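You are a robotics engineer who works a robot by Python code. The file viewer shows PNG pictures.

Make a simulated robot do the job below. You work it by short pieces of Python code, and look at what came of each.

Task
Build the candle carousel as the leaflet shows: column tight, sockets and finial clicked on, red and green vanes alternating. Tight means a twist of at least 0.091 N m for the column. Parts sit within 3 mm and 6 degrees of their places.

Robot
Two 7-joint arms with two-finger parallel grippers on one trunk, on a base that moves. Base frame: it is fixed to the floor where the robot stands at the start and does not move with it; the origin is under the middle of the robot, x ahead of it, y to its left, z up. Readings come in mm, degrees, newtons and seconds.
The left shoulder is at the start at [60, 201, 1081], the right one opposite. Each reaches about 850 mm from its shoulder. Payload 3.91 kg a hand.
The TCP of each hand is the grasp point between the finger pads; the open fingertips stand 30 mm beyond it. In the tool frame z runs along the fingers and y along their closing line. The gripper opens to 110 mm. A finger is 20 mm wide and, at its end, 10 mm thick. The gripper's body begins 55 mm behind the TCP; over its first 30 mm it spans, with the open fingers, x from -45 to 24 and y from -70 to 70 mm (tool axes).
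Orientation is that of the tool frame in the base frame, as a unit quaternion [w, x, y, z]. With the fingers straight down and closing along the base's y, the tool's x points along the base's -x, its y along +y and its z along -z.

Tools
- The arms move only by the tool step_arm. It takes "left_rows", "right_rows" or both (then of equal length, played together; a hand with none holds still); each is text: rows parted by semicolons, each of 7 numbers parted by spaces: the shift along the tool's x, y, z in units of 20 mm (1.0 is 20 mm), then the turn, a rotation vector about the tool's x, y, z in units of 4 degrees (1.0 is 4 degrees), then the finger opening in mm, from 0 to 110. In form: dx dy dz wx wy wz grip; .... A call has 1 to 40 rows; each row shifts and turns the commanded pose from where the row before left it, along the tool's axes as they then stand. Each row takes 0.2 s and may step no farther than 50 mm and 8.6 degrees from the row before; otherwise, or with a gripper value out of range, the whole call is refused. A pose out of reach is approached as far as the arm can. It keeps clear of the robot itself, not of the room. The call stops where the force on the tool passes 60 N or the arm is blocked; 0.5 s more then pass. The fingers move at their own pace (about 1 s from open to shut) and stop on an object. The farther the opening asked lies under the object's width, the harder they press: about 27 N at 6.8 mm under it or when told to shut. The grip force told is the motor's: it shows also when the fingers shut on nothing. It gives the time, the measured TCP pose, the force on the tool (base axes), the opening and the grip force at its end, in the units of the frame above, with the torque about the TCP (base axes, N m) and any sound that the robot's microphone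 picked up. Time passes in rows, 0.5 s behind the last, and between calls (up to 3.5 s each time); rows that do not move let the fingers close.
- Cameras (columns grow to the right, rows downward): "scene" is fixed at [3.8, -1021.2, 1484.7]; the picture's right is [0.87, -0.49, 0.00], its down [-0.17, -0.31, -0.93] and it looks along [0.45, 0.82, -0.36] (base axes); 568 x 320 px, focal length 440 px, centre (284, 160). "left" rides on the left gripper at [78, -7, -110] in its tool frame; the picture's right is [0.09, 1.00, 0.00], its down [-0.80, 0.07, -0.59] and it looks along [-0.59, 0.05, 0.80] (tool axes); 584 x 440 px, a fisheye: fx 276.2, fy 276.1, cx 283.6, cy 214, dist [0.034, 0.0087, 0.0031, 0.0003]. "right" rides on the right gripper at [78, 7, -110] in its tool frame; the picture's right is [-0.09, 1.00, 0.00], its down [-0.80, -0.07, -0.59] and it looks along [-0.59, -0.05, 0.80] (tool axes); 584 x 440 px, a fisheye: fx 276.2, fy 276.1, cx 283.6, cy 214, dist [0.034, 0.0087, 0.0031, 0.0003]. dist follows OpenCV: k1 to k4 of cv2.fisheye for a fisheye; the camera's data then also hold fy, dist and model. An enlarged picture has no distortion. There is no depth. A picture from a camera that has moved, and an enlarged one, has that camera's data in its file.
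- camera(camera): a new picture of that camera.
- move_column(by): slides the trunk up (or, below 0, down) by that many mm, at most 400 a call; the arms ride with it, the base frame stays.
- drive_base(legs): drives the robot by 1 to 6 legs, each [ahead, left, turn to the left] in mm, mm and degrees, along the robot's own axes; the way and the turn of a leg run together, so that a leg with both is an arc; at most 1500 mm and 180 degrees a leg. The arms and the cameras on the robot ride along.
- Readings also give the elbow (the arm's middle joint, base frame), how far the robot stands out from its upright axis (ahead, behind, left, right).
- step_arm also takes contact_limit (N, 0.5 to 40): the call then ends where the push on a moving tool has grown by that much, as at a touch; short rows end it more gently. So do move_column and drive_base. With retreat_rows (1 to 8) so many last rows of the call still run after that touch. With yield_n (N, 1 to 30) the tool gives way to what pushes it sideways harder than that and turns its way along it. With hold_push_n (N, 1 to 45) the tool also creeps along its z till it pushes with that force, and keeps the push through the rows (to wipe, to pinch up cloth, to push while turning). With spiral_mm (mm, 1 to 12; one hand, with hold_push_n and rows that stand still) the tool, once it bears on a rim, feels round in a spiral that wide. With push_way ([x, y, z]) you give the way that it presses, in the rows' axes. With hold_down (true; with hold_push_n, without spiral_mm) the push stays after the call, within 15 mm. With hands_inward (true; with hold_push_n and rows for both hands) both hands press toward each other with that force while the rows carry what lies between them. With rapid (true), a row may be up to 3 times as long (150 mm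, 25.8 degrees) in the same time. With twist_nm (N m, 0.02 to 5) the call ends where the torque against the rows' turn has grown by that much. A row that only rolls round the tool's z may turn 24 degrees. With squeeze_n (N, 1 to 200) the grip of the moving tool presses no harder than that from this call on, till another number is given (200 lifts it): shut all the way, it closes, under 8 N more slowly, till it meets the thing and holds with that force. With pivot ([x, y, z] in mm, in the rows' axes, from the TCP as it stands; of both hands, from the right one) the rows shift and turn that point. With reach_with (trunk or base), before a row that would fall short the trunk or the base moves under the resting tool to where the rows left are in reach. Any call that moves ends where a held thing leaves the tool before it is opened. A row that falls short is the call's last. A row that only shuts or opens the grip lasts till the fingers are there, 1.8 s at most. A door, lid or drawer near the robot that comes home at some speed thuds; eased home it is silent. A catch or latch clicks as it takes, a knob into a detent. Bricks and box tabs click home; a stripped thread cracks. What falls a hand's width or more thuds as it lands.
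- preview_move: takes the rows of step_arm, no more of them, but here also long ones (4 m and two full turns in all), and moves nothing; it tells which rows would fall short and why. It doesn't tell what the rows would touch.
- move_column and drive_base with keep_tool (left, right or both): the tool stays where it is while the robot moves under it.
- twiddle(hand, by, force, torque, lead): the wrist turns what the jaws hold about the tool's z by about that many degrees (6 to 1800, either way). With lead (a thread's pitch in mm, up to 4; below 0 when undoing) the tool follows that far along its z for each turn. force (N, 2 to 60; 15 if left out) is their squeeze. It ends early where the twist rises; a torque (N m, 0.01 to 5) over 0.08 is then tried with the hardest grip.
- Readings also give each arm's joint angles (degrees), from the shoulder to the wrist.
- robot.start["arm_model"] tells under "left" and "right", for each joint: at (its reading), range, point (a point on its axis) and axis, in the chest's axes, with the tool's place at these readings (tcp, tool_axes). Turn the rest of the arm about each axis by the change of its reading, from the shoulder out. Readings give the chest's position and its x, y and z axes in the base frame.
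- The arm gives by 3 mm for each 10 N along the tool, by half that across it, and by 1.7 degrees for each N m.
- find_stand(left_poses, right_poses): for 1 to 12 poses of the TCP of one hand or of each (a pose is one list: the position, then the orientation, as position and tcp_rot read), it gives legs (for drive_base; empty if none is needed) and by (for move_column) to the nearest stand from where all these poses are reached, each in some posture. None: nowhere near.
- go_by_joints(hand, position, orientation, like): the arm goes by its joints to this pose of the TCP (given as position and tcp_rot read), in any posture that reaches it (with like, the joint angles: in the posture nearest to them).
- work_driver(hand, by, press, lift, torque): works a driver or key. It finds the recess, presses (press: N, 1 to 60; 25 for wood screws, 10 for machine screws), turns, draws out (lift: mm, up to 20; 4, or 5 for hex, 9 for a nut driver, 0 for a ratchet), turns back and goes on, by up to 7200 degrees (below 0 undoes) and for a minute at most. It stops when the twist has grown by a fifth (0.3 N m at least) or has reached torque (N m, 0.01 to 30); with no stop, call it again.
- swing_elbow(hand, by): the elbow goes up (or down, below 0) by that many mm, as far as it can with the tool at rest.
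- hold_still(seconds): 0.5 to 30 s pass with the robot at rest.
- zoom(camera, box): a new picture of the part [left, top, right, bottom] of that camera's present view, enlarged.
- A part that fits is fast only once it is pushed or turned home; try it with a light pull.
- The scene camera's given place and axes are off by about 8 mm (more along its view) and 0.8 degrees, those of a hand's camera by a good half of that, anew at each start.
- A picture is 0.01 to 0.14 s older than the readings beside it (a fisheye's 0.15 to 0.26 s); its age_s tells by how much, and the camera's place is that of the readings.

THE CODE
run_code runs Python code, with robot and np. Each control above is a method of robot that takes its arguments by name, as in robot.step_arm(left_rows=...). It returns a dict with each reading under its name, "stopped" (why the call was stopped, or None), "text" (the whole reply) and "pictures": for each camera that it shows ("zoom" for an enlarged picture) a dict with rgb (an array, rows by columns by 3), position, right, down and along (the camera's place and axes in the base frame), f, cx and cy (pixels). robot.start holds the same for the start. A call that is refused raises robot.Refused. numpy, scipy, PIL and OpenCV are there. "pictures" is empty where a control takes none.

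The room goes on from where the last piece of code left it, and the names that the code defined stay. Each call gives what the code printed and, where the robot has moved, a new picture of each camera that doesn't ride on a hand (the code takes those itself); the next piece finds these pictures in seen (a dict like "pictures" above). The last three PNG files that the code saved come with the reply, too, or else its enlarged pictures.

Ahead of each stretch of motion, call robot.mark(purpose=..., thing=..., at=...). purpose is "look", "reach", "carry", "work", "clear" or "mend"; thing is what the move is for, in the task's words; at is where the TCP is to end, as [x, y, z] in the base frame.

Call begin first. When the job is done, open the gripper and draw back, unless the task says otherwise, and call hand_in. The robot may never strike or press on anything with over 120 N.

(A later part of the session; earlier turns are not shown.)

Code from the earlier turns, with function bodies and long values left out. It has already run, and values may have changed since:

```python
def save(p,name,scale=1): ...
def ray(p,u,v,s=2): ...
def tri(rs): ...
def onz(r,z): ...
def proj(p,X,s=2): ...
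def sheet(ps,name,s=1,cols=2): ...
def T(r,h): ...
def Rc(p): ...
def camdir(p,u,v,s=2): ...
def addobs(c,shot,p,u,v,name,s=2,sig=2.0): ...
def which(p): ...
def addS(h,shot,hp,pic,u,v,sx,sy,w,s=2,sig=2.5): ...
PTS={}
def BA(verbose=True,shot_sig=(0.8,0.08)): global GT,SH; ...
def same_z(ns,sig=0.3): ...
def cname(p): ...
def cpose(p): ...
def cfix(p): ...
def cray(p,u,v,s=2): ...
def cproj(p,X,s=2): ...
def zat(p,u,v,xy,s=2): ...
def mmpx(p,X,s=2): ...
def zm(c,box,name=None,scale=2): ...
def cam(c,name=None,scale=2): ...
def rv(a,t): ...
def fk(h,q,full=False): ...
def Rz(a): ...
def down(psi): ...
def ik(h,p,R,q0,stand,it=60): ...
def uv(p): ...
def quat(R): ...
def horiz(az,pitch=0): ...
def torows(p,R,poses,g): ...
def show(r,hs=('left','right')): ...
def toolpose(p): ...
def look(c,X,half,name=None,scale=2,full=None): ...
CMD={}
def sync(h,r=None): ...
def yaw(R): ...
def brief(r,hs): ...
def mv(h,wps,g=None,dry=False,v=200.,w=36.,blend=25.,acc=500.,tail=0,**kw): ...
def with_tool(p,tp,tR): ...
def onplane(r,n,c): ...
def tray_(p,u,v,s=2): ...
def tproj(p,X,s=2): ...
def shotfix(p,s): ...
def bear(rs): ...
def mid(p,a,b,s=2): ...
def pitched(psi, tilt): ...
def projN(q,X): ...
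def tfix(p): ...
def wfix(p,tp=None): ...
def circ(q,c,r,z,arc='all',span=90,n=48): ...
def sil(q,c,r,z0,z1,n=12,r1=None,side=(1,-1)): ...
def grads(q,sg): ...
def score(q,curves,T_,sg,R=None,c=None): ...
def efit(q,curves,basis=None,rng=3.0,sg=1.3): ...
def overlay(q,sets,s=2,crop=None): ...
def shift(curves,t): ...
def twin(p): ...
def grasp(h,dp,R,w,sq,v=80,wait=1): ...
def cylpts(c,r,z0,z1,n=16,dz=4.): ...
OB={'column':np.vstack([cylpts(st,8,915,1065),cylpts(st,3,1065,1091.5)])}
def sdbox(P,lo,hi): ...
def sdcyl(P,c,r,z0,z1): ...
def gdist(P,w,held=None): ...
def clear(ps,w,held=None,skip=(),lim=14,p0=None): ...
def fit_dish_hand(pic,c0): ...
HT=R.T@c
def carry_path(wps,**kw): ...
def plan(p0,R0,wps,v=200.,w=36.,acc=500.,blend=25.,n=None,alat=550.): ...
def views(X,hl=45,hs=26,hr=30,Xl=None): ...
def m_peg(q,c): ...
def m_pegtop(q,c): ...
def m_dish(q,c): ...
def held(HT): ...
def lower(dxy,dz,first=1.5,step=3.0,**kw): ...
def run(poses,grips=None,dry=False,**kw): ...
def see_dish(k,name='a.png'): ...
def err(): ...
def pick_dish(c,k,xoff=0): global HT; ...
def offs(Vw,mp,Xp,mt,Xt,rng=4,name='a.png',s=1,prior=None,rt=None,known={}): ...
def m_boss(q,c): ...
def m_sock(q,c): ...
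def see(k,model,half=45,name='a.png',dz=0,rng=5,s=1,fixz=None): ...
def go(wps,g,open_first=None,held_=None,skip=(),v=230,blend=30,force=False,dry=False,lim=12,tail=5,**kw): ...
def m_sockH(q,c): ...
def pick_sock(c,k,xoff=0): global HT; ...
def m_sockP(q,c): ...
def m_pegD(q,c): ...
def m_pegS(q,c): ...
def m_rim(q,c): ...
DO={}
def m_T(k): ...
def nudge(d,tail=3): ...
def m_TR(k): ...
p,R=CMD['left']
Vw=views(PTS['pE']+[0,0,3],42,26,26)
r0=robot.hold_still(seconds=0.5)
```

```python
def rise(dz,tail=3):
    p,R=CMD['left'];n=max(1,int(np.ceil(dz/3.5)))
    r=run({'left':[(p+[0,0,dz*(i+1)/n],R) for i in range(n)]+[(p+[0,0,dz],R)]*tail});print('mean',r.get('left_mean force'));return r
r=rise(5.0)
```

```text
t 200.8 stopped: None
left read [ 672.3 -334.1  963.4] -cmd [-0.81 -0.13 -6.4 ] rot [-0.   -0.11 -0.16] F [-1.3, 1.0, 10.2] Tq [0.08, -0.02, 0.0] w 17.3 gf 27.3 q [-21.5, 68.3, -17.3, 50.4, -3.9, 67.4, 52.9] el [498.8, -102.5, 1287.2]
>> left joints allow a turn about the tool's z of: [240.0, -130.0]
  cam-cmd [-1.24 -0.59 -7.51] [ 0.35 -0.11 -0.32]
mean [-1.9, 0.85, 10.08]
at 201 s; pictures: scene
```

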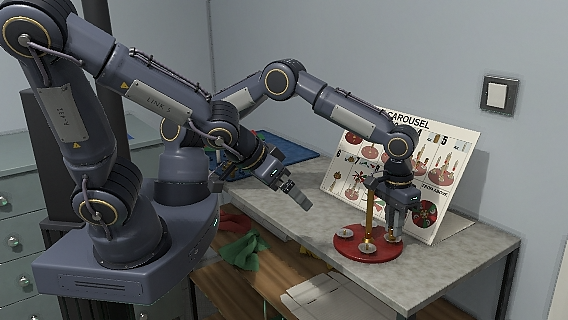

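```python
r=rise(6.8)
Vw=views(PTS['pE']+[0,0,3],42,26,26)
x=offs(Vw,m_sockP,held(HT),m_TR('pE'),PTS['pE'])
```

```text
t 201.9 stopped: None
left read [ 672.4 -334.1  963.4] -cmd [ -0.71  -0.13 -13.2 ] rot [ 0.23 -0.   -0.28] F [-0.6, -1.4, -7.0] Tq [-0.03, 0.0, -0.01] w 17.3 gf 27.0 q [-21.6, 68.0, -17.3, 50.8, -3.8, 67.3, 52.9] el [502.3, -98.9, 1293.2]
>> left joints allow a turn about the tool's z of: [240.0, -130.0]
  cam-cmd [ -0.84   0.3  -13.46] [ 0.28 -0.01 -0.3 ]
mean [-0.94, -1.05, -4.67]
left part [0.05 0.17 0.03] 0.56 target [1.17 0.61 0.6 ] 0.41 lateral 0.12 along [ 0.09 -1.    0.  ]
scene part [-0.18  0.56  0.48] 0.43 target [ 0.38 -0.16  0.26] 0.46 lateral 0.27 along [ 0.72 -0.7   0.  ]
right part [ 1.57 -0.95  3.27] 0.57 target [ 0.94 -0.46  1.81] 0.42 lateral -0.06 along [-0.06 -1.    0.  ]
part - target [-0.14 -0.16 19.62] res [ 0.04 -0.32 -0.25 -0.33  0.23  0.57]
a.png (1168, 1168) 584 584
at 202 s; pictures: scene, a.png
```

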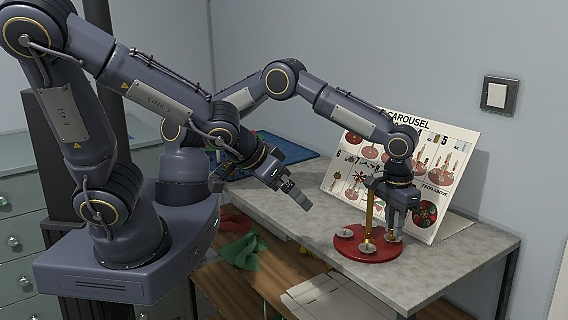

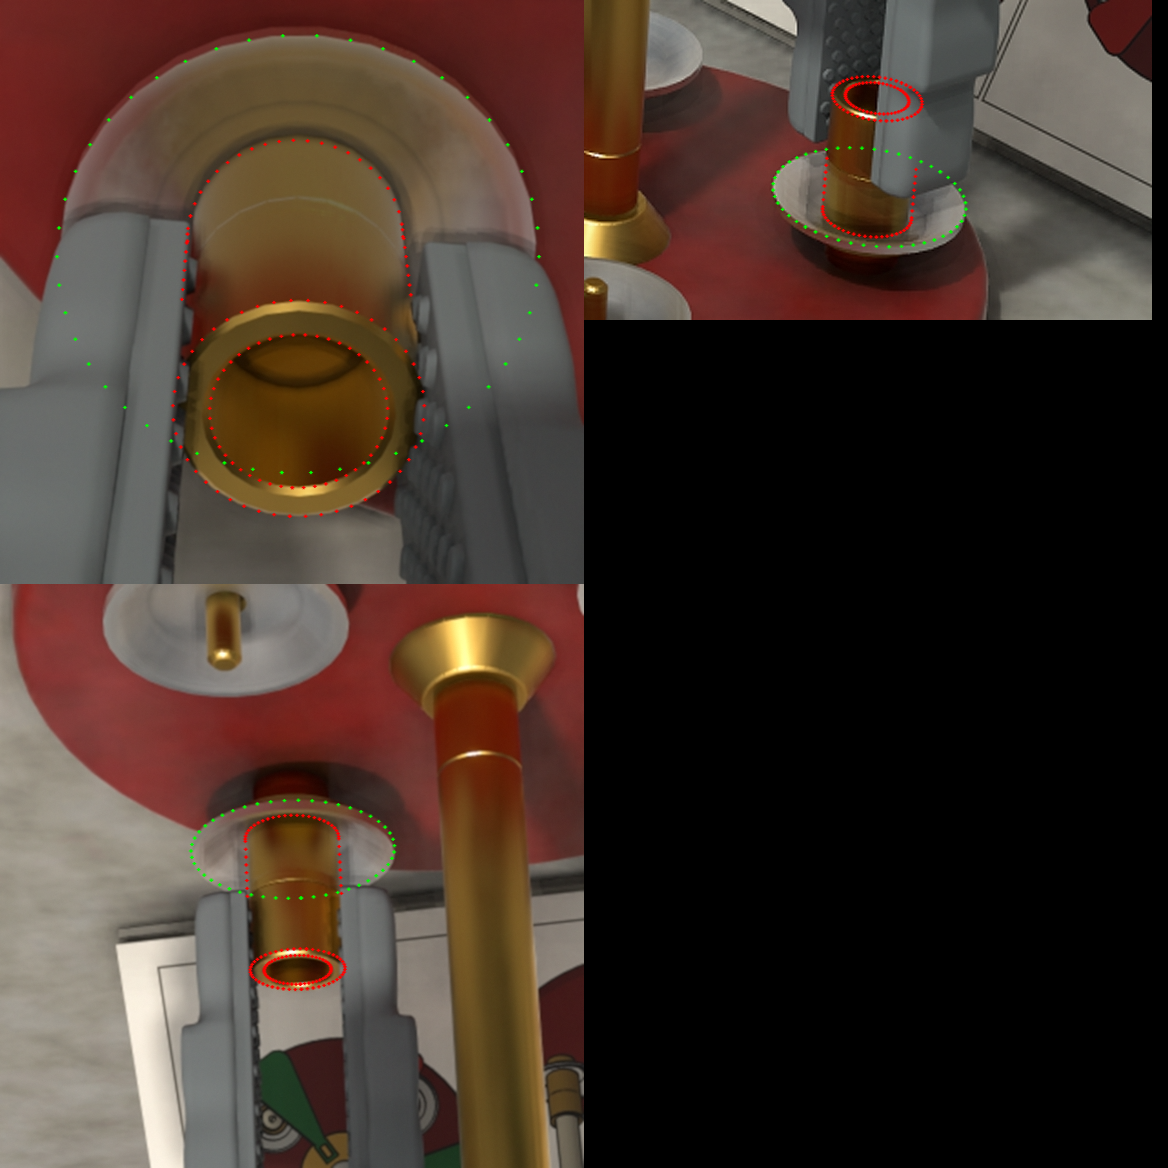

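```python
CMD['left']=(np.r_[CMD['left'][0][:2],968.],CMD['left'][1])
OB['pE']=cylpts(PTS['pE'],10,915,949)
def to_sock(k,exit_,skip):
    d=PTS[k];pre=np.array([d[0],d[1],970])
    robot.mark(purpose='reach',thing='socket',at=[float(d[0]),float(d[1]),946])
    return go(exit_+[((pre[0]-3,pre[1]-60,1030),down(187)),((pre[0],pre[1]-4,1015),None),(pre,None)],32,open_first=32,skip=(k,)+skip)
p,R=CMD['left']
r=to_sock('sA',[((p[0]+2,p[1],1042),None),((678,-180,1045),None)],('pE',))
if r: c,c2=see('sA',m_sock,dz=-8)
```

```text
clearance (24 rows): {}
t 209.8 stopped: None
left read [687.5 389.4 969.1] -cmd [ 1.17 -0.28 -0.9 ] rot [ 0.  0. -0.] F [0.6, 0.7, 0.5] Tq [0.02, 0.02, 0.02] w 32.5 gf 0.1 q [45.7, 25.4, -34.8, 91.4, 12.4, 48.1, -36.9] el [518.2, 227.6, 1384.2]
>> left joints allow a turn about the tool's z of: [150.0, -240.0]
  cam-cmd [ 0.66 -0.02 -1.8 ] [ 0.16  0.03 -0.31]
sA rel [ -0.33  -1.08 -40.99] world [686.91 388.44 927.66] 0.59 | at known height [ -1.18  -1.28 -39.17]
a.png (584, 584)
at 210 s; pictures: scene, a.png
```

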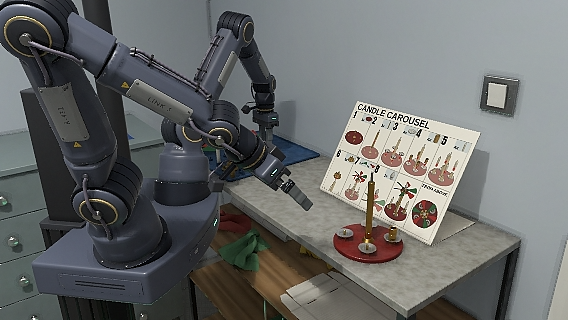

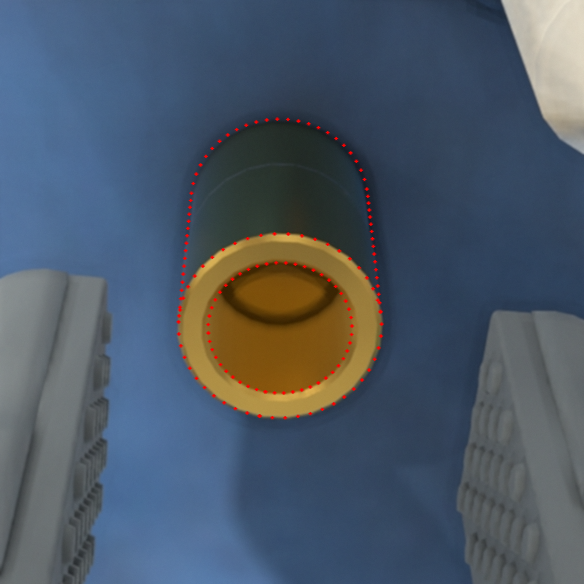

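```python
ok=pick_sock((c+c2)/2,'sA')
p,R=CMD['left'];Rt=down(88.9)
tgt=PTS['pN']+[0,0,30+4]-Rt@HT-0.7*err()+[1.2,0,1]
robot.mark(purpose='carry',thing='socket',at=[587.6,-339.5,963])
if ok: r=go([(p+[0,-2,85],None),((650,250,1045),down(175)),((575,-200,1058),Rt),((575,-335,1058),None),((tgt[0],tgt[1],1020),None),(tgt,None)],0,held_=[((0,0),10,16,46)],skip=('pN',))
if r:
    Vw=views(PTS['pN']+[0,0,8],42,26,30)
    x=offs(Vw,m_sockP,held(HT),m_T('pN'),PTS['pN'])
```

```text
t 211.6 stopped: None
left read [685.8 387.8 944.3] -cmd [ 0.22 -0.69 -1.62] rot [-0.01  0.23 -0.  ] F [0.3, 0.4, 1.0] Tq [0.03, 0.01, 0.02] w 18.2 gf 27.5 q [47.3, 28.1, -33.6, 92.0, 14.0, 45.1, -38.1] el [528.4, 230.2, 1371.4]
>> left joints allow a turn about the tool's z of: [180.0, -240.0]
  cam-cmd [ 1.77  0.31 -0.41] [ 0.26  0.2  -0.19]
in tool [-1.05 -0.05 16.31] 0.5502892030061279
b.png (584, 584)
clearance (26 rows): {('column', 'body'): (11.1, 23)}
t 218.5 stopped: None
left read [ 587.6 -338.7  978.2] -cmd [-0.57 -0.43 -2.91] rot [ 0.16 -0.16 -0.36] F [0.8, 0.2, -0.3] Tq [0.01, 0.02, -0.01] w 18.2 gf 27.1 q [-20.9, 60.6, 2.3, 66.0, -23.3, 63.3, -18.4] el [504.7, -72.9, 1326.7]
>> left joints allow a turn about the tool's z of: [170.0, -230.0]
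  cam-cmd [-0.43 -0.48 -4.05] [ 0.11 -0.15 -0.4 ]
left part [-0.08  0.25 -0.14] 0.44 target [ 1.53  1.13 -0.46] 0.35 lateral 1.66 along [-1.   -0.08  0.  ]
scene part [-0.42  0.68  0.4 ] 0.43 target [ 0.22 -0.13  0.07] 0.59 lateral -0.79 along [ 0.76 -0.65  0.  ]
right part [ 1.69 -1.83  3.22] 0.28 target [ 1.74 -0.62  2.68] 0.58 lateral 1.49 along [-0.09 -1.    0.  ]
part - target [-1.64 -0.95 33.48] res [ 0.08 -0.28  0.17  0.09 -0.4   0.15]
a.png (1168, 1168) 584 584
at 219 s; pictures: scene, b.png, a.png
```

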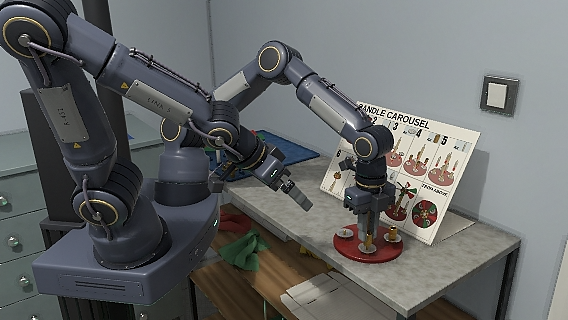

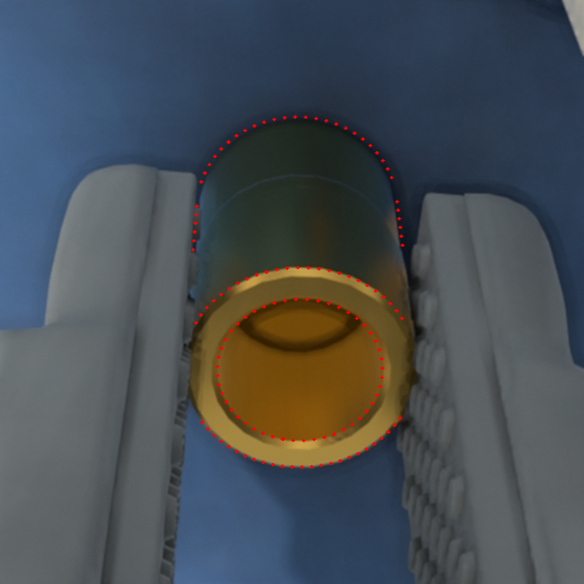

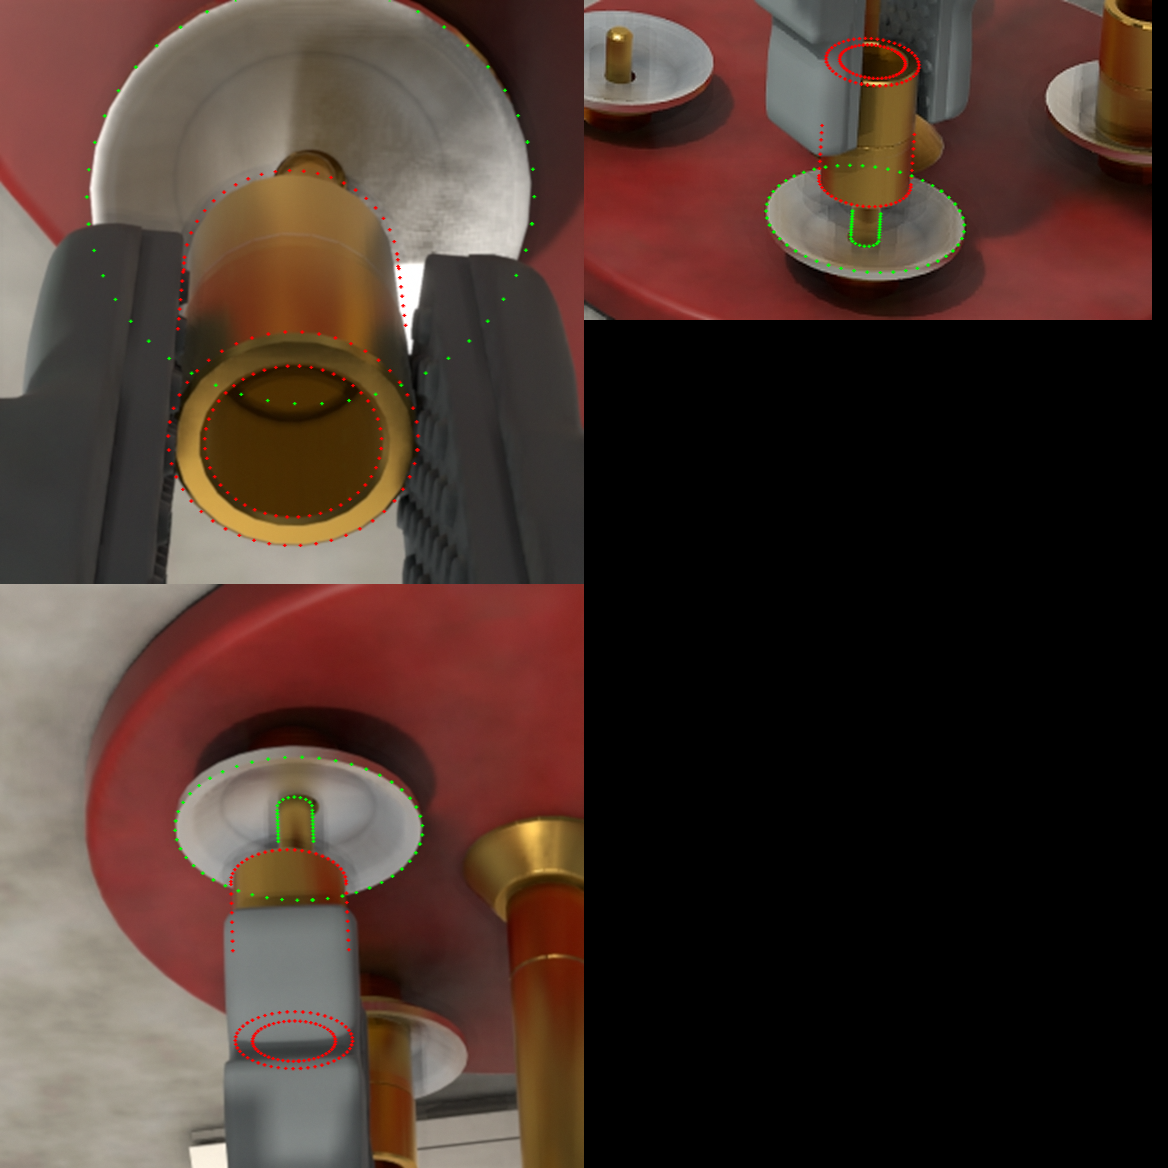

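```python
def click_on(x,top,depth,k,gain=0.88,push=20,pull=10.6):
    gap=x[2]-top
    z0=CMD['left'][0][2]
    r=lower(-x[:2]*gain,gap+depth,first=min(1.0,gap/3),step=2.2,contact_limit=5)
    if r['stopped']: print('met something early at',z0-CMD['left'][0][2],'gap',gap);return None
    p,R=CMD['left']
    r=run({'left':[(p-[0,0,2.5],R),(p-[0,0,5],R)]+[(p-[0,0,5],R)]*6},hold_push_n=push)
    if 'snap' not in r['text'] and 'click' not in r['text']: print('no snap');return None
    zc=CMD['left'][0][2]
    r=rise(pull,tail=3)
    CMD['left']=(np.r_[CMD['left'][0][:2],zc+1.5],CMD['left'][1])
    return r
robot.mark(purpose='work',thing='socket',at=[587.6,-339.5,963])
r=click_on(x,30,5.5,'pN')
Vw=views(PTS['pN']+[0,0,3],42,26,30)
x=offs(Vw,m_sockP,held(HT),m_TR('pN'),PTS['pN'])
```

```text
t 219.9 stopped: None
left read [ 588.6 -338.9  969.8] -cmd [-1.01 -1.46 -2.33] rot [-0.16  0.   -0.2 ] F [-0.5, -1.6, 2.2] Tq [-0.12, 0.02, 0.01] w 18.2 gf 27.2 q [-20.5, 61.0, 2.2, 66.4, -23.4, 62.1, -18.6] el [499.7, -71.8, 1321.7]
>> left joints allow a turn about the tool's z of: [170.0, -230.0]
  cam-cmd [-1.72 -0.82 -3.66] [-0.11 -0.27 -0.39]
t 221.7 stopped: None
left read [ 588.9 -338.4  961.2] -cmd [-0.71 -0.96 -5.93] rot [-0.24 -0.08 -0.36] F [-2.4, 1.9, 21.7] Tq [0.02, 0.12, -0.06] w 18.1 gf 27.2 q [-20.2, 62.1, 2.1, 66.1, -23.5, 61.3, -18.7] el [507.2, -76.2, 1319.3]
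>> left joints allow a turn about the tool's z of: [170.0, -230.0] | heard: snap
  cam-cmd [-1.44 -1.47 -6.32] [-0.28 -0.26 -0.54]
  resync [ 588.54 -338.66  961.01]
  cmd kept [ 589.61 -337.44  964.  ]
t 223.2 stopped: None
left read [ 589.  -338.5  961.2] -cmd [ -0.61  -1.06 -13.4 ] rot [ 0.    0.16 -0.36] F [-2.5, -2.7, -1.5] Tq [-0.15, 0.03, -0.02] w 18.1 gf 27.1 q [-20.3, 61.9, 2.1, 66.4, -23.4, 61.4, -18.6] el [507.7, -75.9, 1316.8]
>> left joints allow a turn about the tool's z of: [170.0, -230.0]
  cam-cmd [ -0.52  -0.1  -13.47] [-0.09 -0.06 -0.46]
mean [-2.24, -1.53, -1.48]
left part [-0.01 -0.29  0.16] 0.49 target [ 1.31  0.98 -0.47] 0.29 lateral 0.00 along [-1.   -0.08  0.  ]
scene part [0.26 1.22 1.78] 0.42 target [ 0.27 -0.2   0.04] 0.53 lateral -0.13 along [ 0.76 -0.65  0.  ]
right part [-0.05 -1.12  0.08] 0.27 target [ 1.74 -0.58  2.68] 0.56 lateral 0.21 along [-0.09 -1.    0.  ]
part - target [-0.18 -0.17 16.51] res [ 0.29  0.63  0.1   1.51 -0.02 -2.07]
a.png (1168, 1168) 584 584
at 223 s; pictures: scene, a.png
```

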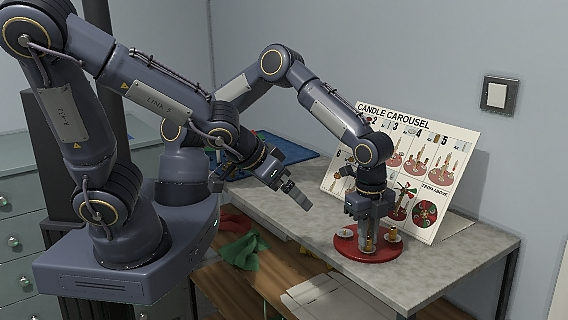

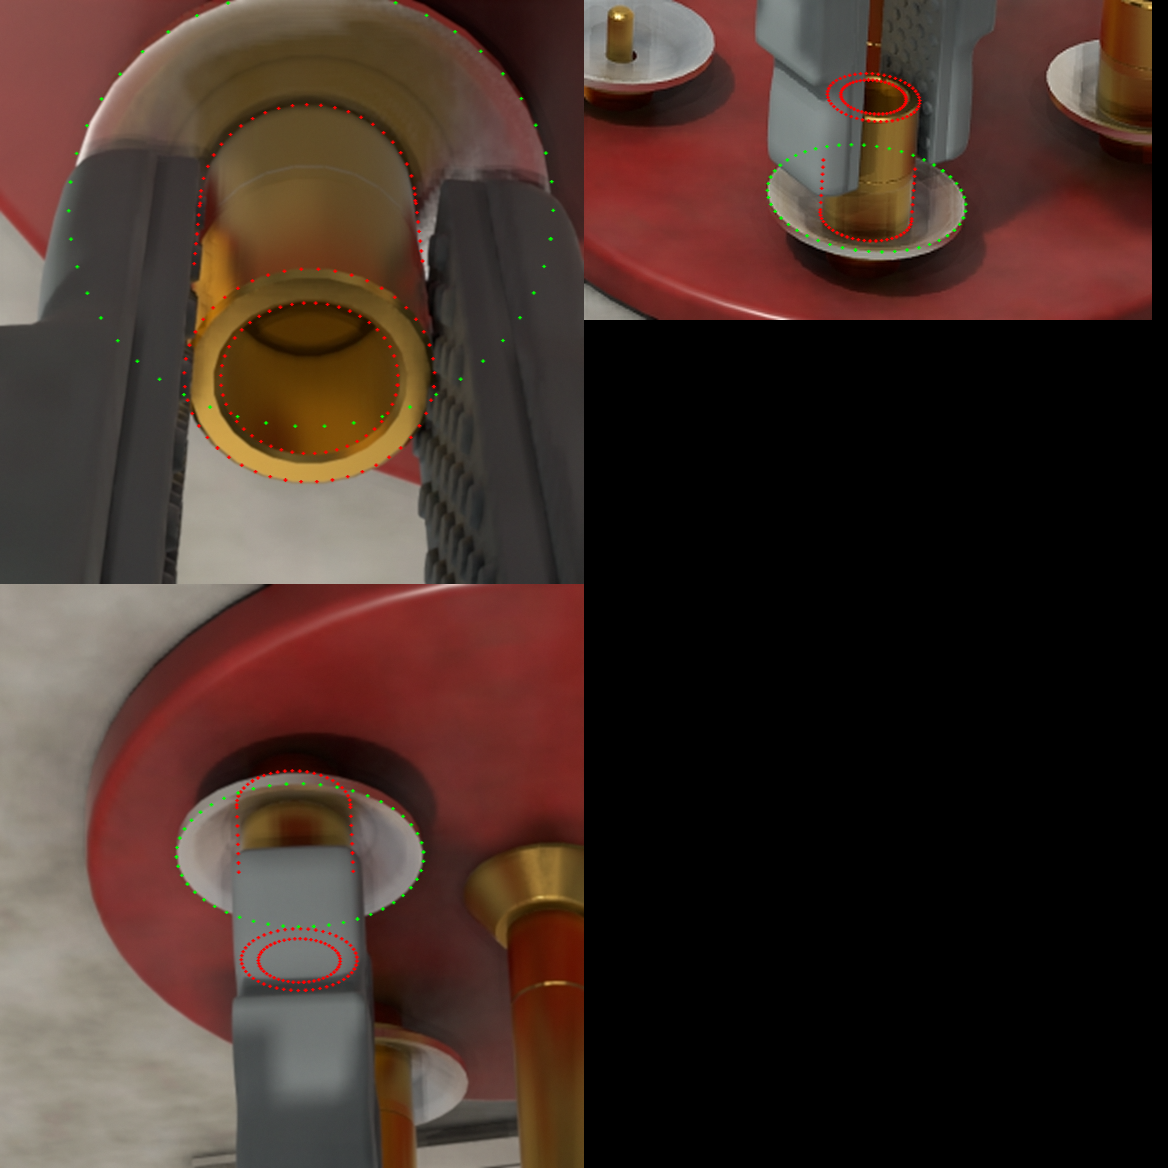

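```python
zc=CMD['left'][0][2]
r=rise(1.4)
if r['left_contact_force'][2]<-3 and abs(r['left_position'][2]-961.2)<1:
    CMD['left']=(np.r_[CMD['left'][0][:2],zc+0.8],CMD['left'][1])
    OB['pN']=cylpts(PTS['pN'],10,915,949)
    p,R=CMD['left']
    r=to_sock('sC',[((p[0]-1,p[1],1015),None),((570,-335,1062),None),((570,-200,1062),None)],('pN',))
    if r: c,c2=see('sC',m_sock,dz=-8)
```

```text
t 224.1 stopped: None
left read [ 588.9 -338.5  961.2] -cmd [-0.71 -1.06 -5.7 ] rot [-0.08  0.08 -0.2 ] F [-0.8, -3.0, -5.4] Tq [-0.14, -0.01, 0.0] w 18.1 gf 26.5 q [-20.3, 61.7, 2.1, 66.6, -23.5, 61.2, -18.5] el [506.6, -72.9, 1316.0]
>> left joints allow a turn about the tool's z of: [170.0, -230.0]
  cam-cmd [-0.9  -1.49 -5.97] [-0.09 -0.11 -0.44]
mean [-0.71, -3.61, -4.35]
clearance (26 rows): {('column', 'body'): (10.3, 1), ('column', 'flange'): (9.5, 0)}
t 232.0 stopped: None
left read [675.3 273.1 970.6] -cmd [-0.93 -1.41  0.6 ] rot [0.1  0.24 0.11] F [-0.4, 0.0, -0.1] Tq [-0.01, 0.0, 0.0] w 32.3 gf 0.1 q [30.3, 18.7, -32.2, 106.2, -0.4, 40.3, -14.0] el [487.5, 201.0, 1414.5]
>> left joints allow a turn about the tool's z of: [180.0, -240.0]
  cam-cmd [-0.09 -1.83 -2.48] [ 0.26  0.19 -0.13]
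sC rel [  0.86  -1.09 -41.31] world [676.58 271.8  927.75] 0.63 | at known height [  0.07  -1.29 -39.62]
a.png (584, 584)
at 232 s; pictures: scene, a.png
```

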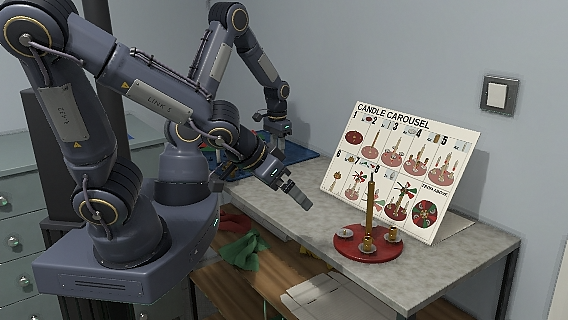

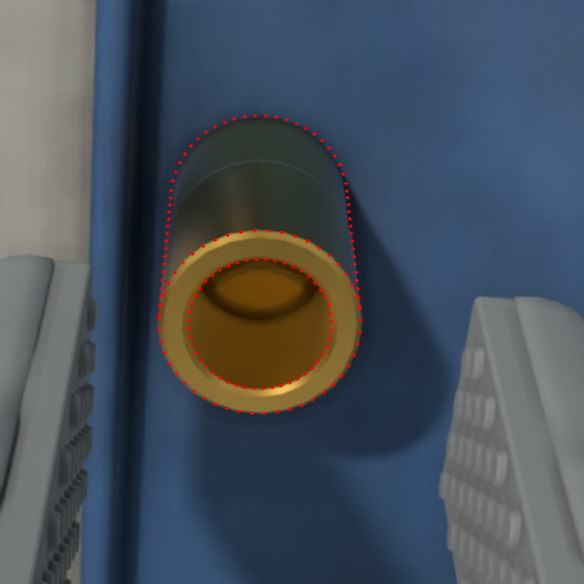

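```python
ok=pick_sock((c+c2)/2,'sC')
p,R=CMD['left'];Rt=down(188.8)
tgt=PTS['pF']+[0,0,30+4]-Rt@HT-0.7*err()+[1.2,0.5,1]
robot.mark(purpose='carry',thing='socket',at=[664,-252.5,963])
if ok: r=go([(p+[0,-3,55],None),((tgt[0]+1,tgt[1]+50,1012),Rt),((tgt[0],tgt[1],1003),None),(tgt,None)],0,held_=[((0,0),10,16,46)],skip=('pF',))
if r:
    Vw=views(PTS['pF']+[0,0,8],50,26,26)
    x=offs(Vw,m_sockP,held(HT),{'left':m_T('pF'),'right':m_T('pF')},PTS['pF'])
```

```text
t 233.7 stopped: None
left read [676.3 273.2 946.8] -cmd [-0.39 -0.12  1.27] rot [-0.11 -0.12 -0.  ] F [0.4, -0.9, 0.3] Tq [0.01, 0.0, 0.02] w 17.4 gf 27.0 q [32.9, 22.1, -30.6, 106.7, 2.3, 36.4, -16.3] el [503.9, 202.0, 1403.4]
>> left joints allow a turn about the tool's z of: [210.0, -240.0]
  cam-cmd [-0.3   0.09  0.5 ] [ 0.06 -0.16 -0.04]
in tool [-1.   -0.15 17.37] 0.586851596637533
b.png (584, 584)
Traceback (most recent call last):
  File "code79", line 8, in <module>
    Vw=views(PTS['pF']+[0,0,8],50,26,26)
  File "code50", line 33, in views
    out={'left':look('left',X if Xl is None else Xl,hl),'scene':look('scene',X,hs),'right':look('right',X,hr)};return out
                ~~~~^^^^^^^^^^^^^^^^^^^^^^^^^^^^^^^^^^^
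  File "code18", line 12, in look
    return zm(c,[max(0,u-half),max(0,v-hh),min(W,u+half),min(H,v+hh)],name,scale)
  File "code11", line 17, in zm
    z=robot.zoom(camera=c,box=[float(b) for b in box])['pictures']['zoom'];z['cam']=c
      ~~~~~~~~~~^^^^^^^^^^^^^^^^^^^^^^^^^^^^^^^^^^^^^^
Refused: -112.41923182741192 is not a number from 0 to 584
at 234 s; pictures: scene, b.png
```

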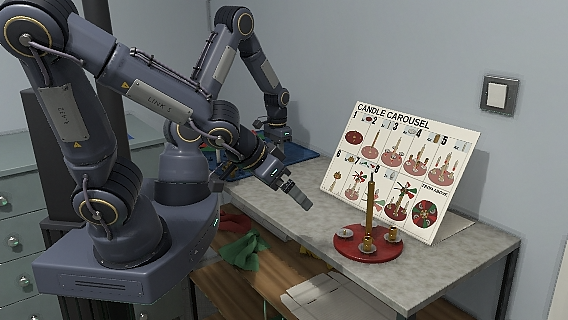

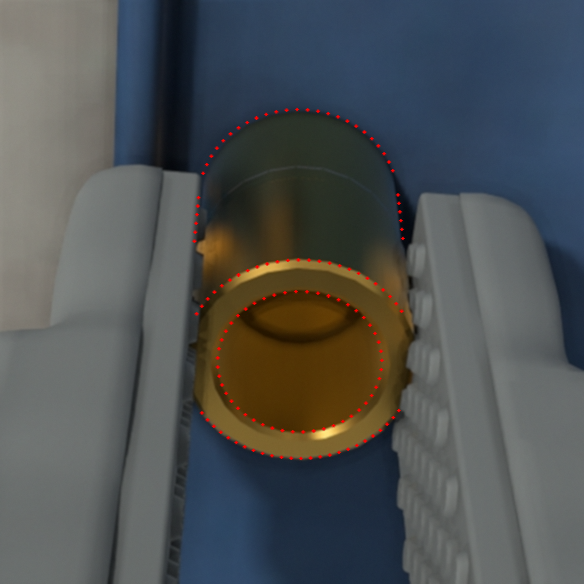

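```python
r=go([(p+[0,-3,55],None),((tgt[0]+1,tgt[1]+50,1012),Rt),((tgt[0],tgt[1],1003),None),(tgt,None)],0,held_=[((0,0),10,16,47.5)],skip=('pF',))
if r:
    Vw=views(PTS['pF']+[0,0,8],50,26,26)
    x=offs(Vw,m_sockP,held(HT),{'left':m_T('pF'),'right':m_T('pF')},PTS['pF'])
```

```text
clearance (17 rows): {}
t 238.9 stopped: None
left read [ 665.2 -251.6  976.8] -cmd [ 0.83  0.43 -4.05] rot [ 0.02 -0.23 -0.2 ] F [-0.3, 0.1, 0.0] Tq [-0.03, 0.01, 0.01] w 17.4 gf 26.8 q [-21.5, 54.2, -19.3, 73.6, -5.2, 57.1, 59.4] el [496.3, -44.1, 1351.8]
>> left joints allow a turn about the tool's z of: [260.0, -140.0]
  cam-cmd [ 1.55  1.59 -3.62] [ 0.   -0.1  -0.38]
left part [0.31 0.49 0.24] 0.5 target [1.81 2.38 1.05] 0.44 lateral 0.63 along [ 0.24 -0.97  0.  ]
right part [ 2.07 -1.95  3.82] 0.63 target [ 1.65 -0.35  2.93] 0.58 lateral 0.50 along [ 0.14 -0.99  0.  ]
part - target [-0.74 -0.77 33.22] res [-0.1  -0.02  0.15  0.02]
a.png (1168, 1168) 584 584
at 239 s; pictures: scene, a.png
```

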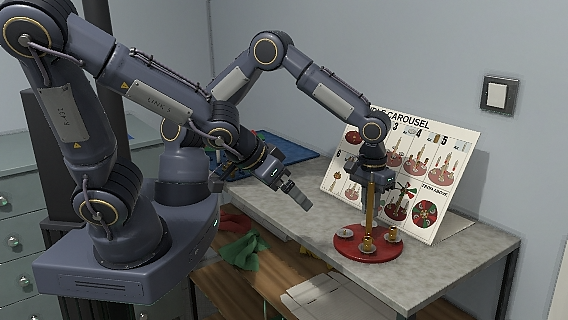

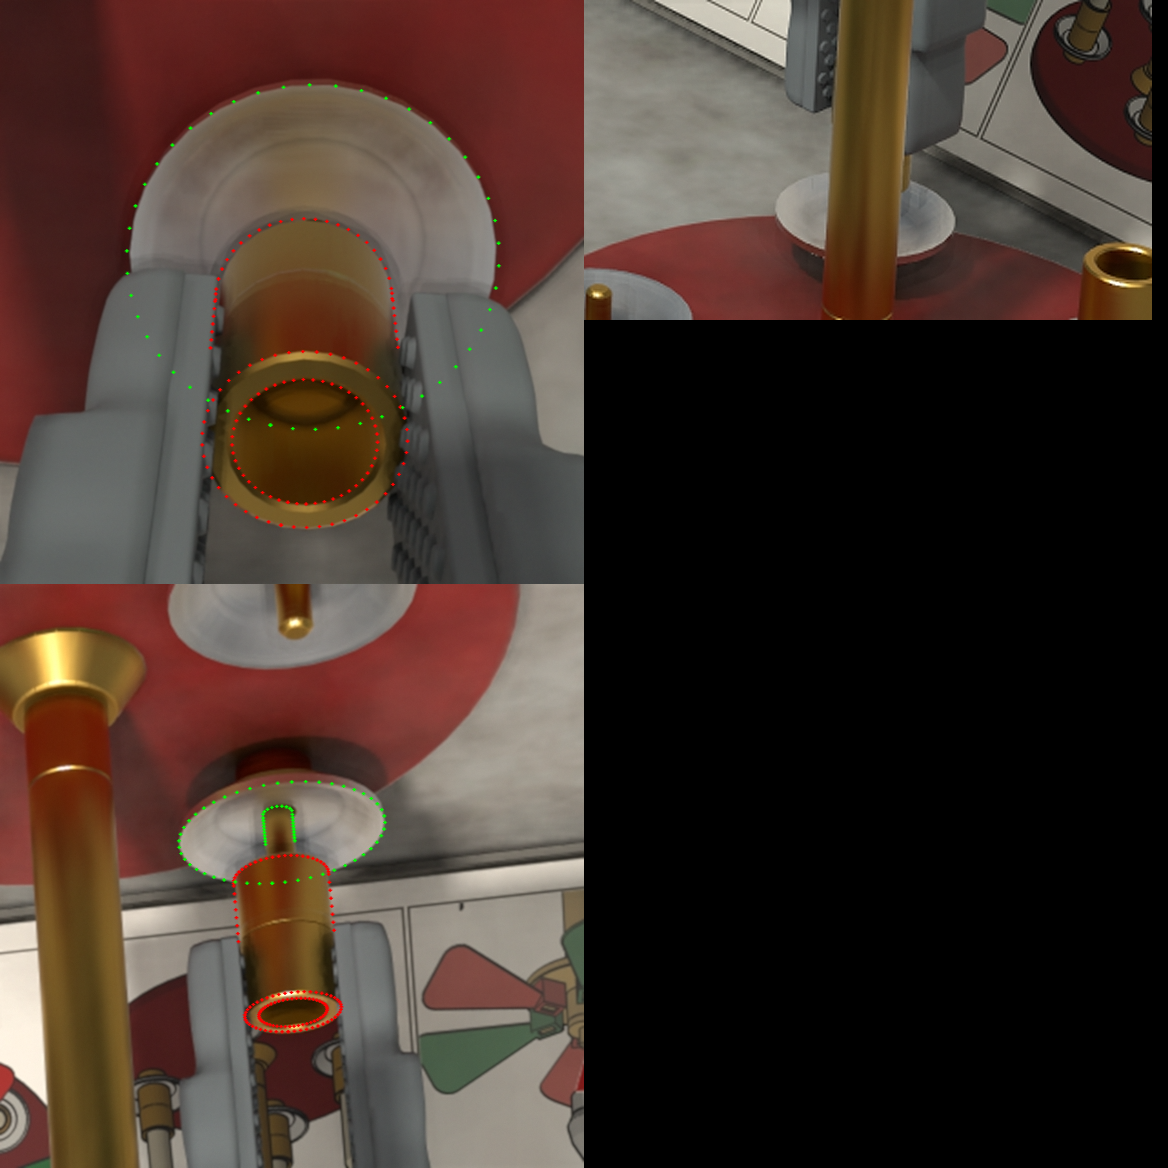

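```python
robot.mark(purpose='work',thing='socket',at=[664,-252.5,964])
r=click_on(x,30,5.5,'pF',gain=0.55,pull=11.6)
Vw=views(PTS['pF']+[0,0,3],50,26,26)
x=offs(Vw,m_sockP,held(HT),{'left':m_TR('pF'),'right':m_TR('pF')},PTS['pF'])
```

```text
t 240.3 stopped: None
left read [ 663.4 -252.6  972.5] -cmd [-1.38 -0.99  0.37] rot [-0.11 -0.12 -0.2 ] F [-2.1, -1.4, 3.0] Tq [-0.04, 0.05, 0.0] w 17.4 gf 26.9 q [-21.3, 54.7, -19.2, 73.8, -5.1, 56.4, 59.4] el [498.4, -45.6, 1350.7]
>> left joints allow a turn about the tool's z of: [260.0, -150.0]
  cam-cmd [ 0.1   1.39 -0.59] [ 0.01 -0.1  -0.22]
t 242.1 stopped: None
left read [ 663.1 -251.8  964.2] -cmd [-1.68 -0.19 -2.93] rot [-0.1  -0.24 -0.2 ] F [-2.0, 3.2, 19.6] Tq [0.09, 0.13, -0.01] w 17.4 gf 27.6 q [-20.9, 55.7, -19.1, 73.7, -5.0, 55.4, 59.4] el [498.9, -51.1, 1346.9]
>> left joints allow a turn about the tool's z of: [260.0, -150.0] | heard: snap
  cam-cmd [-0.19 -1.24 -3.89] [ 0.03 -0.1  -0.27]
  resync [ 663.84 -252.33  963.72]
  cmd kept [ 664.78 -251.61  963.83]
t 243.6 stopped: None
left read [ 663.4 -251.9  964.2] -cmd [ -1.38  -0.29 -11.23] rot [ 0.11  0.01 -0.08] F [-2.1, -0.3, -6.4] Tq [-0.03, 0.09, 0.03] w 17.4 gf 27.0 q [-21.0, 55.5, -19.1, 73.9, -5.0, 55.6, 59.3] el [503.1, -51.5, 1344.9]
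>> left joints allow a turn about the tool's z of: [260.0, -150.0]
  cam-cmd [ -0.71  -1.07 -12.01] [ 0.05  0.07 -0.32]
mean [-2.02, -0.84, -5.8]
left part [ 0.16 -0.37  0.04] 0.49 target [ 0.53 -0.23  0.23] 0.41 lateral -0.01 along [ 0.26 -0.97  0.  ]
right part [ 2.03 -0.52  3.87] 0.61 target [ 1.67 -0.43  2.96] 0.47 lateral -0.02 along [ 0.14 -0.99  0.  ]
part - target [-0.67 -0.14 19.14] res [-0.04 -0.01  0.06  0.01]
a.png (1168, 1168) 584 584
at 244 s; pictures: scene, a.png
```

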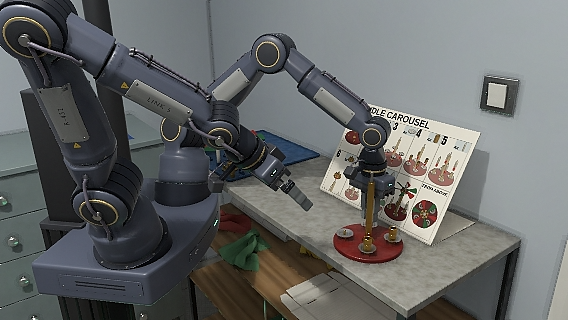

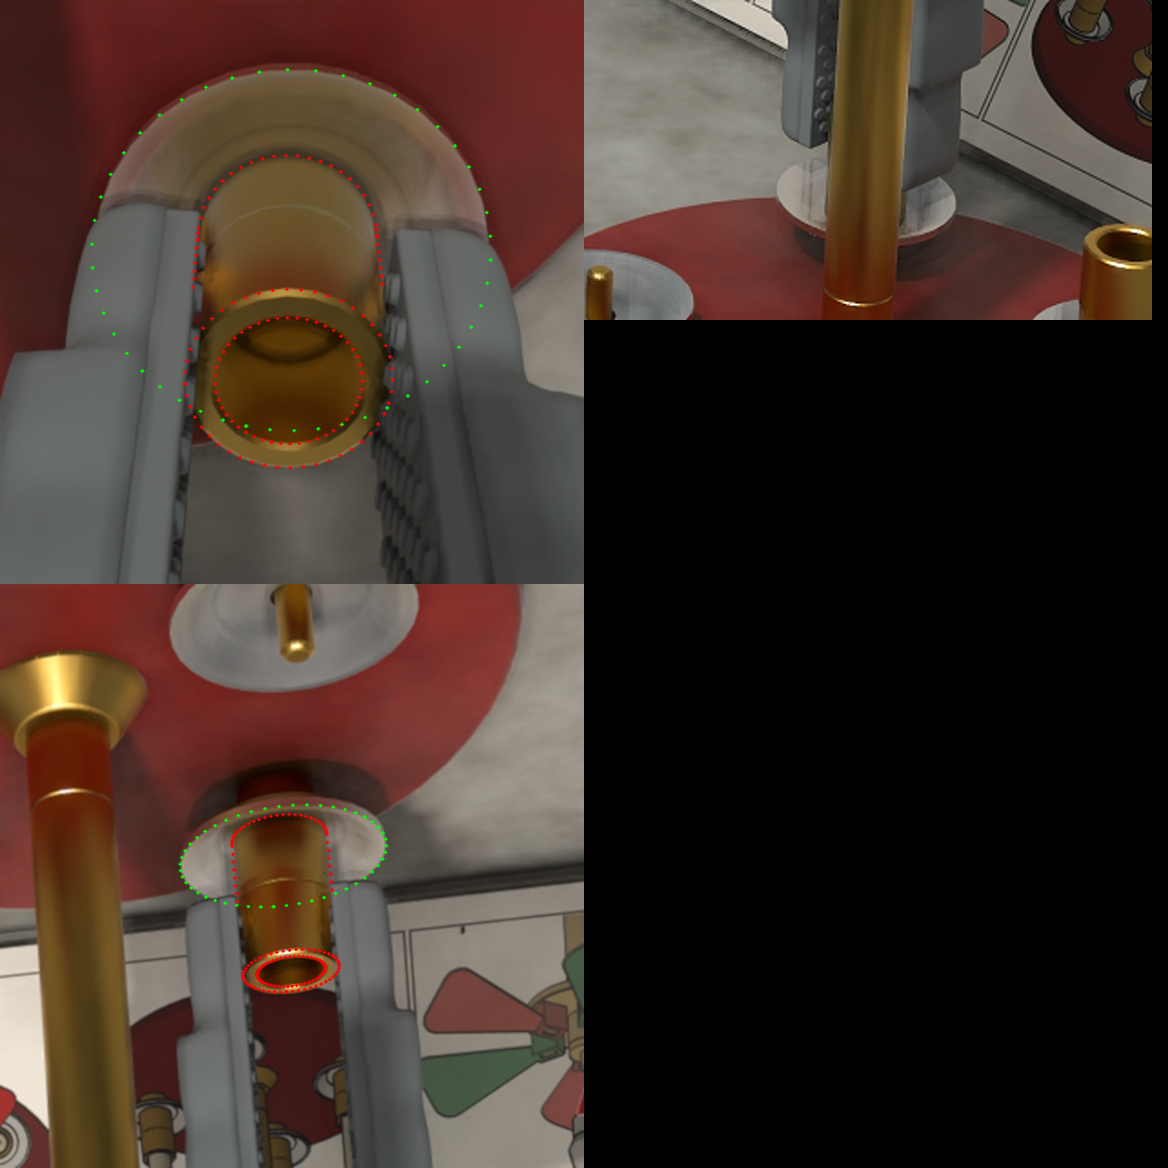

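```python
OB['pF']=cylpts(PTS['pF'],10,915,949)
CMD['left']=(CMD['left'][0]+[0,0,3],CMD['left'][1])
p,R=CMD['left']
d=PTS['sD'];pre=np.array([d[0],d[1],970])
robot.mark(purpose='reach',thing='socket',at=[float(d[0]),float(d[1]),946])
wps=[((p[0]+1,p[1]+1,1003),None),((p[0],p[1]+50,1012),None),((560,130,1015),down(187)),((pre[0]+3,pre[1]-4,1005),None),(pre,None)]
go(wps,32,open_first=32,skip=('sD','pF'),dry=True)
r=go(wps,32,open_first=32,skip=('sD','pF'),v=210)
if r: c,c2=see('sD',m_sock,dz=-8)
```

```text
clearance (18 rows): {}
NOT MOVED {}
18 rows: every row is in reach
clearance (19 rows): {}
t 250.0 stopped: None
left read [492.9 265.5 969.3] -cmd [-0.78  1.97 -0.7 ] rot [ 0.35 -0.09 -0.  ] F [-0.3, -0.3, 0.2] Tq [0.01, 0.0, -0.01] w 32.6 gf 0.0 q [-3.7, -13.0, -69.2, 139.5, -40.2, 32.2, 10.6] el [328.8, 270.2, 1437.4]
>> left joints allow a turn about the tool's z of: [210.0, -180.0]
  cam-cmd [ 1.41  1.29 -0.45] [ 0.46 -0.01 -0.01]
sD rel [  0.65  -3.59 -40.52] world [494.64 261.56 928.91] 0.6 | at known height [  0.4   -3.65 -39.98]
a.png (584, 584)
at 250 s; pictures: scene, a.png
```

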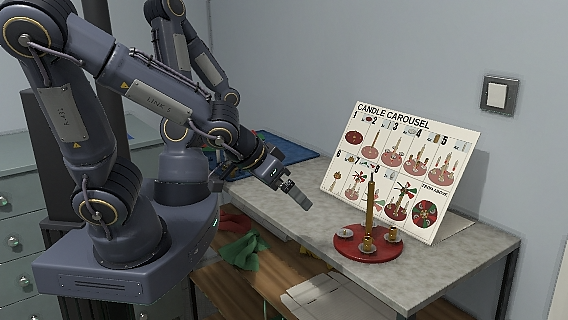

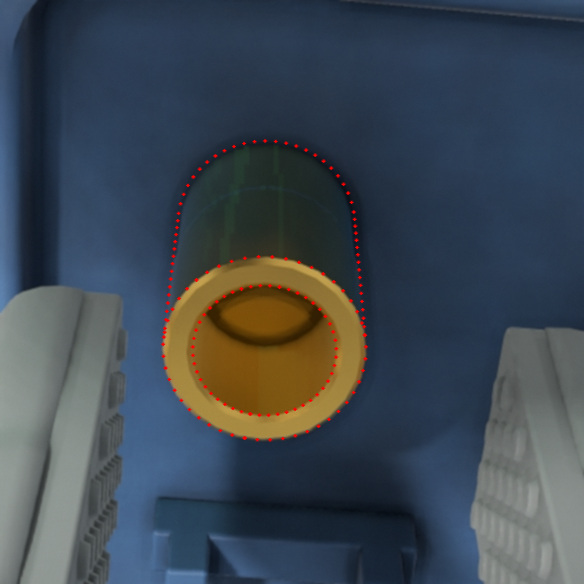

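```python
def pick_sock(c,k,xoff=0,w=31):
    global HT
    R=CMD['left'][1]
    r=grasp('left',c+[0,0,16]-R[:,0]*xoff,R,w,200);OB.pop(k,None)
    pic=zm('left',[240,135,330,225]);q=twin(pic);c0=R@np.array([xoff,0,16.]);cv=m_sockH(q,c0);t,s,v=efit(q,cv,basis=np.eye(3),rng=3);HT=R.T@(c0+t);print('in tool',HT,s)
    save(overlay(q,[(shift(cv,t),(255,0,0))],1),'b.png')
    return s>0.4 and 16<r['left_grip_width']<20.5
ok=pick_sock((c+c2)/2,'sD',xoff=-3)
p,R=CMD['left'];Rt=down(139.2)
tgt=PTS['pW']+[0,0,30+4]-Rt@HT-0.7*err()+[1.0,0.5,1.5]
robot.mark(purpose='carry',thing='socket',at=[580,-256,963])
r=None
if ok: r=go([(p+[1,-3,55],None),((560,110,1012),down(175)),((tgt[0]-6,tgt[1]+55,1008),Rt),((tgt[0]-2,tgt[1]+2,1001),None),(tgt,None)],0,held_=[((-3,0),10,16,47.5)],skip=('pW',),v=210)
if r:
    Vw=views(PTS['pW']+[0,0,8],50,26,30)
    x=offs(Vw,m_sockP,held(HT),m_T('pW'),PTS['pW'])
```

```text
t 252.0 stopped: None
left read [490.7 260.3 945.9] -cmd [-0.52  0.76  0.15] rot [ 0.35 -0.09 -0.  ] F [0.3, -1.7, 4.2] Tq [-0.05, -0.05, -0.02] w 17.5 gf 27.4 q [-32.1, -7.4, -101.1, 141.0, -38.9, 22.7, 9.3] el [367.8, 262.3, 1438.6]
>> left joints allow a turn about the tool's z of: [210.0, -180.0]
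  cam-cmd [1.04 0.73 0.05] [ 0.38 -0.14 -0.08]
in tool [-3.24  0.05 16.39] 0.543435239420112
b.png (584, 584)
clearance (18 rows): {('column', 'body'): (7.8, 16)}
t 257.5 stopped: None
left read [ 580.8 -255.4  979.2] -cmd [ 0.28  0.34 -1.69] rot [ 0.43 -0.16 -0.16] F [-0.6, 0.4, 0.0] Tq [-0.01, -0.02, -0.01] w 17.5 gf 26.9 q [-23.6, 48.8, -8.1, 86.6, -16.8, 52.6, 26.4] el [482.4, -27.6, 1374.0]
>> left joints allow a turn about the tool's z of: [230.0, -200.0]
  cam-cmd [ 1.22  1.03 -2.49] [ 0.53 -0.2  -0.32]
left part [ 0.17  0.33 -0.03] 0.46 target [1.05 1.31 0.04] 0.46 lateral -0.28 along [-0.57 -0.82  0.  ]
scene part [-0.37  0.54  0.36] 0.35 target [-0.06  0.16  0.16] 0.56 lateral 0.32 along [ 0.79 -0.61  0.  ]
right part [ 1.75 -1.01  2.73] 0.33 target [ 1.85 -0.26  2.66] 0.59 lateral 0.19 along [ 0.16 -0.99  0.  ]
part - target [ 0.41  0.02 34.11] res [ 0.05 -0.11 -0.01  0.15 -0.15 -0.05]
a.png (1168, 1168) 584 584
at 257 s; pictures: scene, b.png, a.png
```

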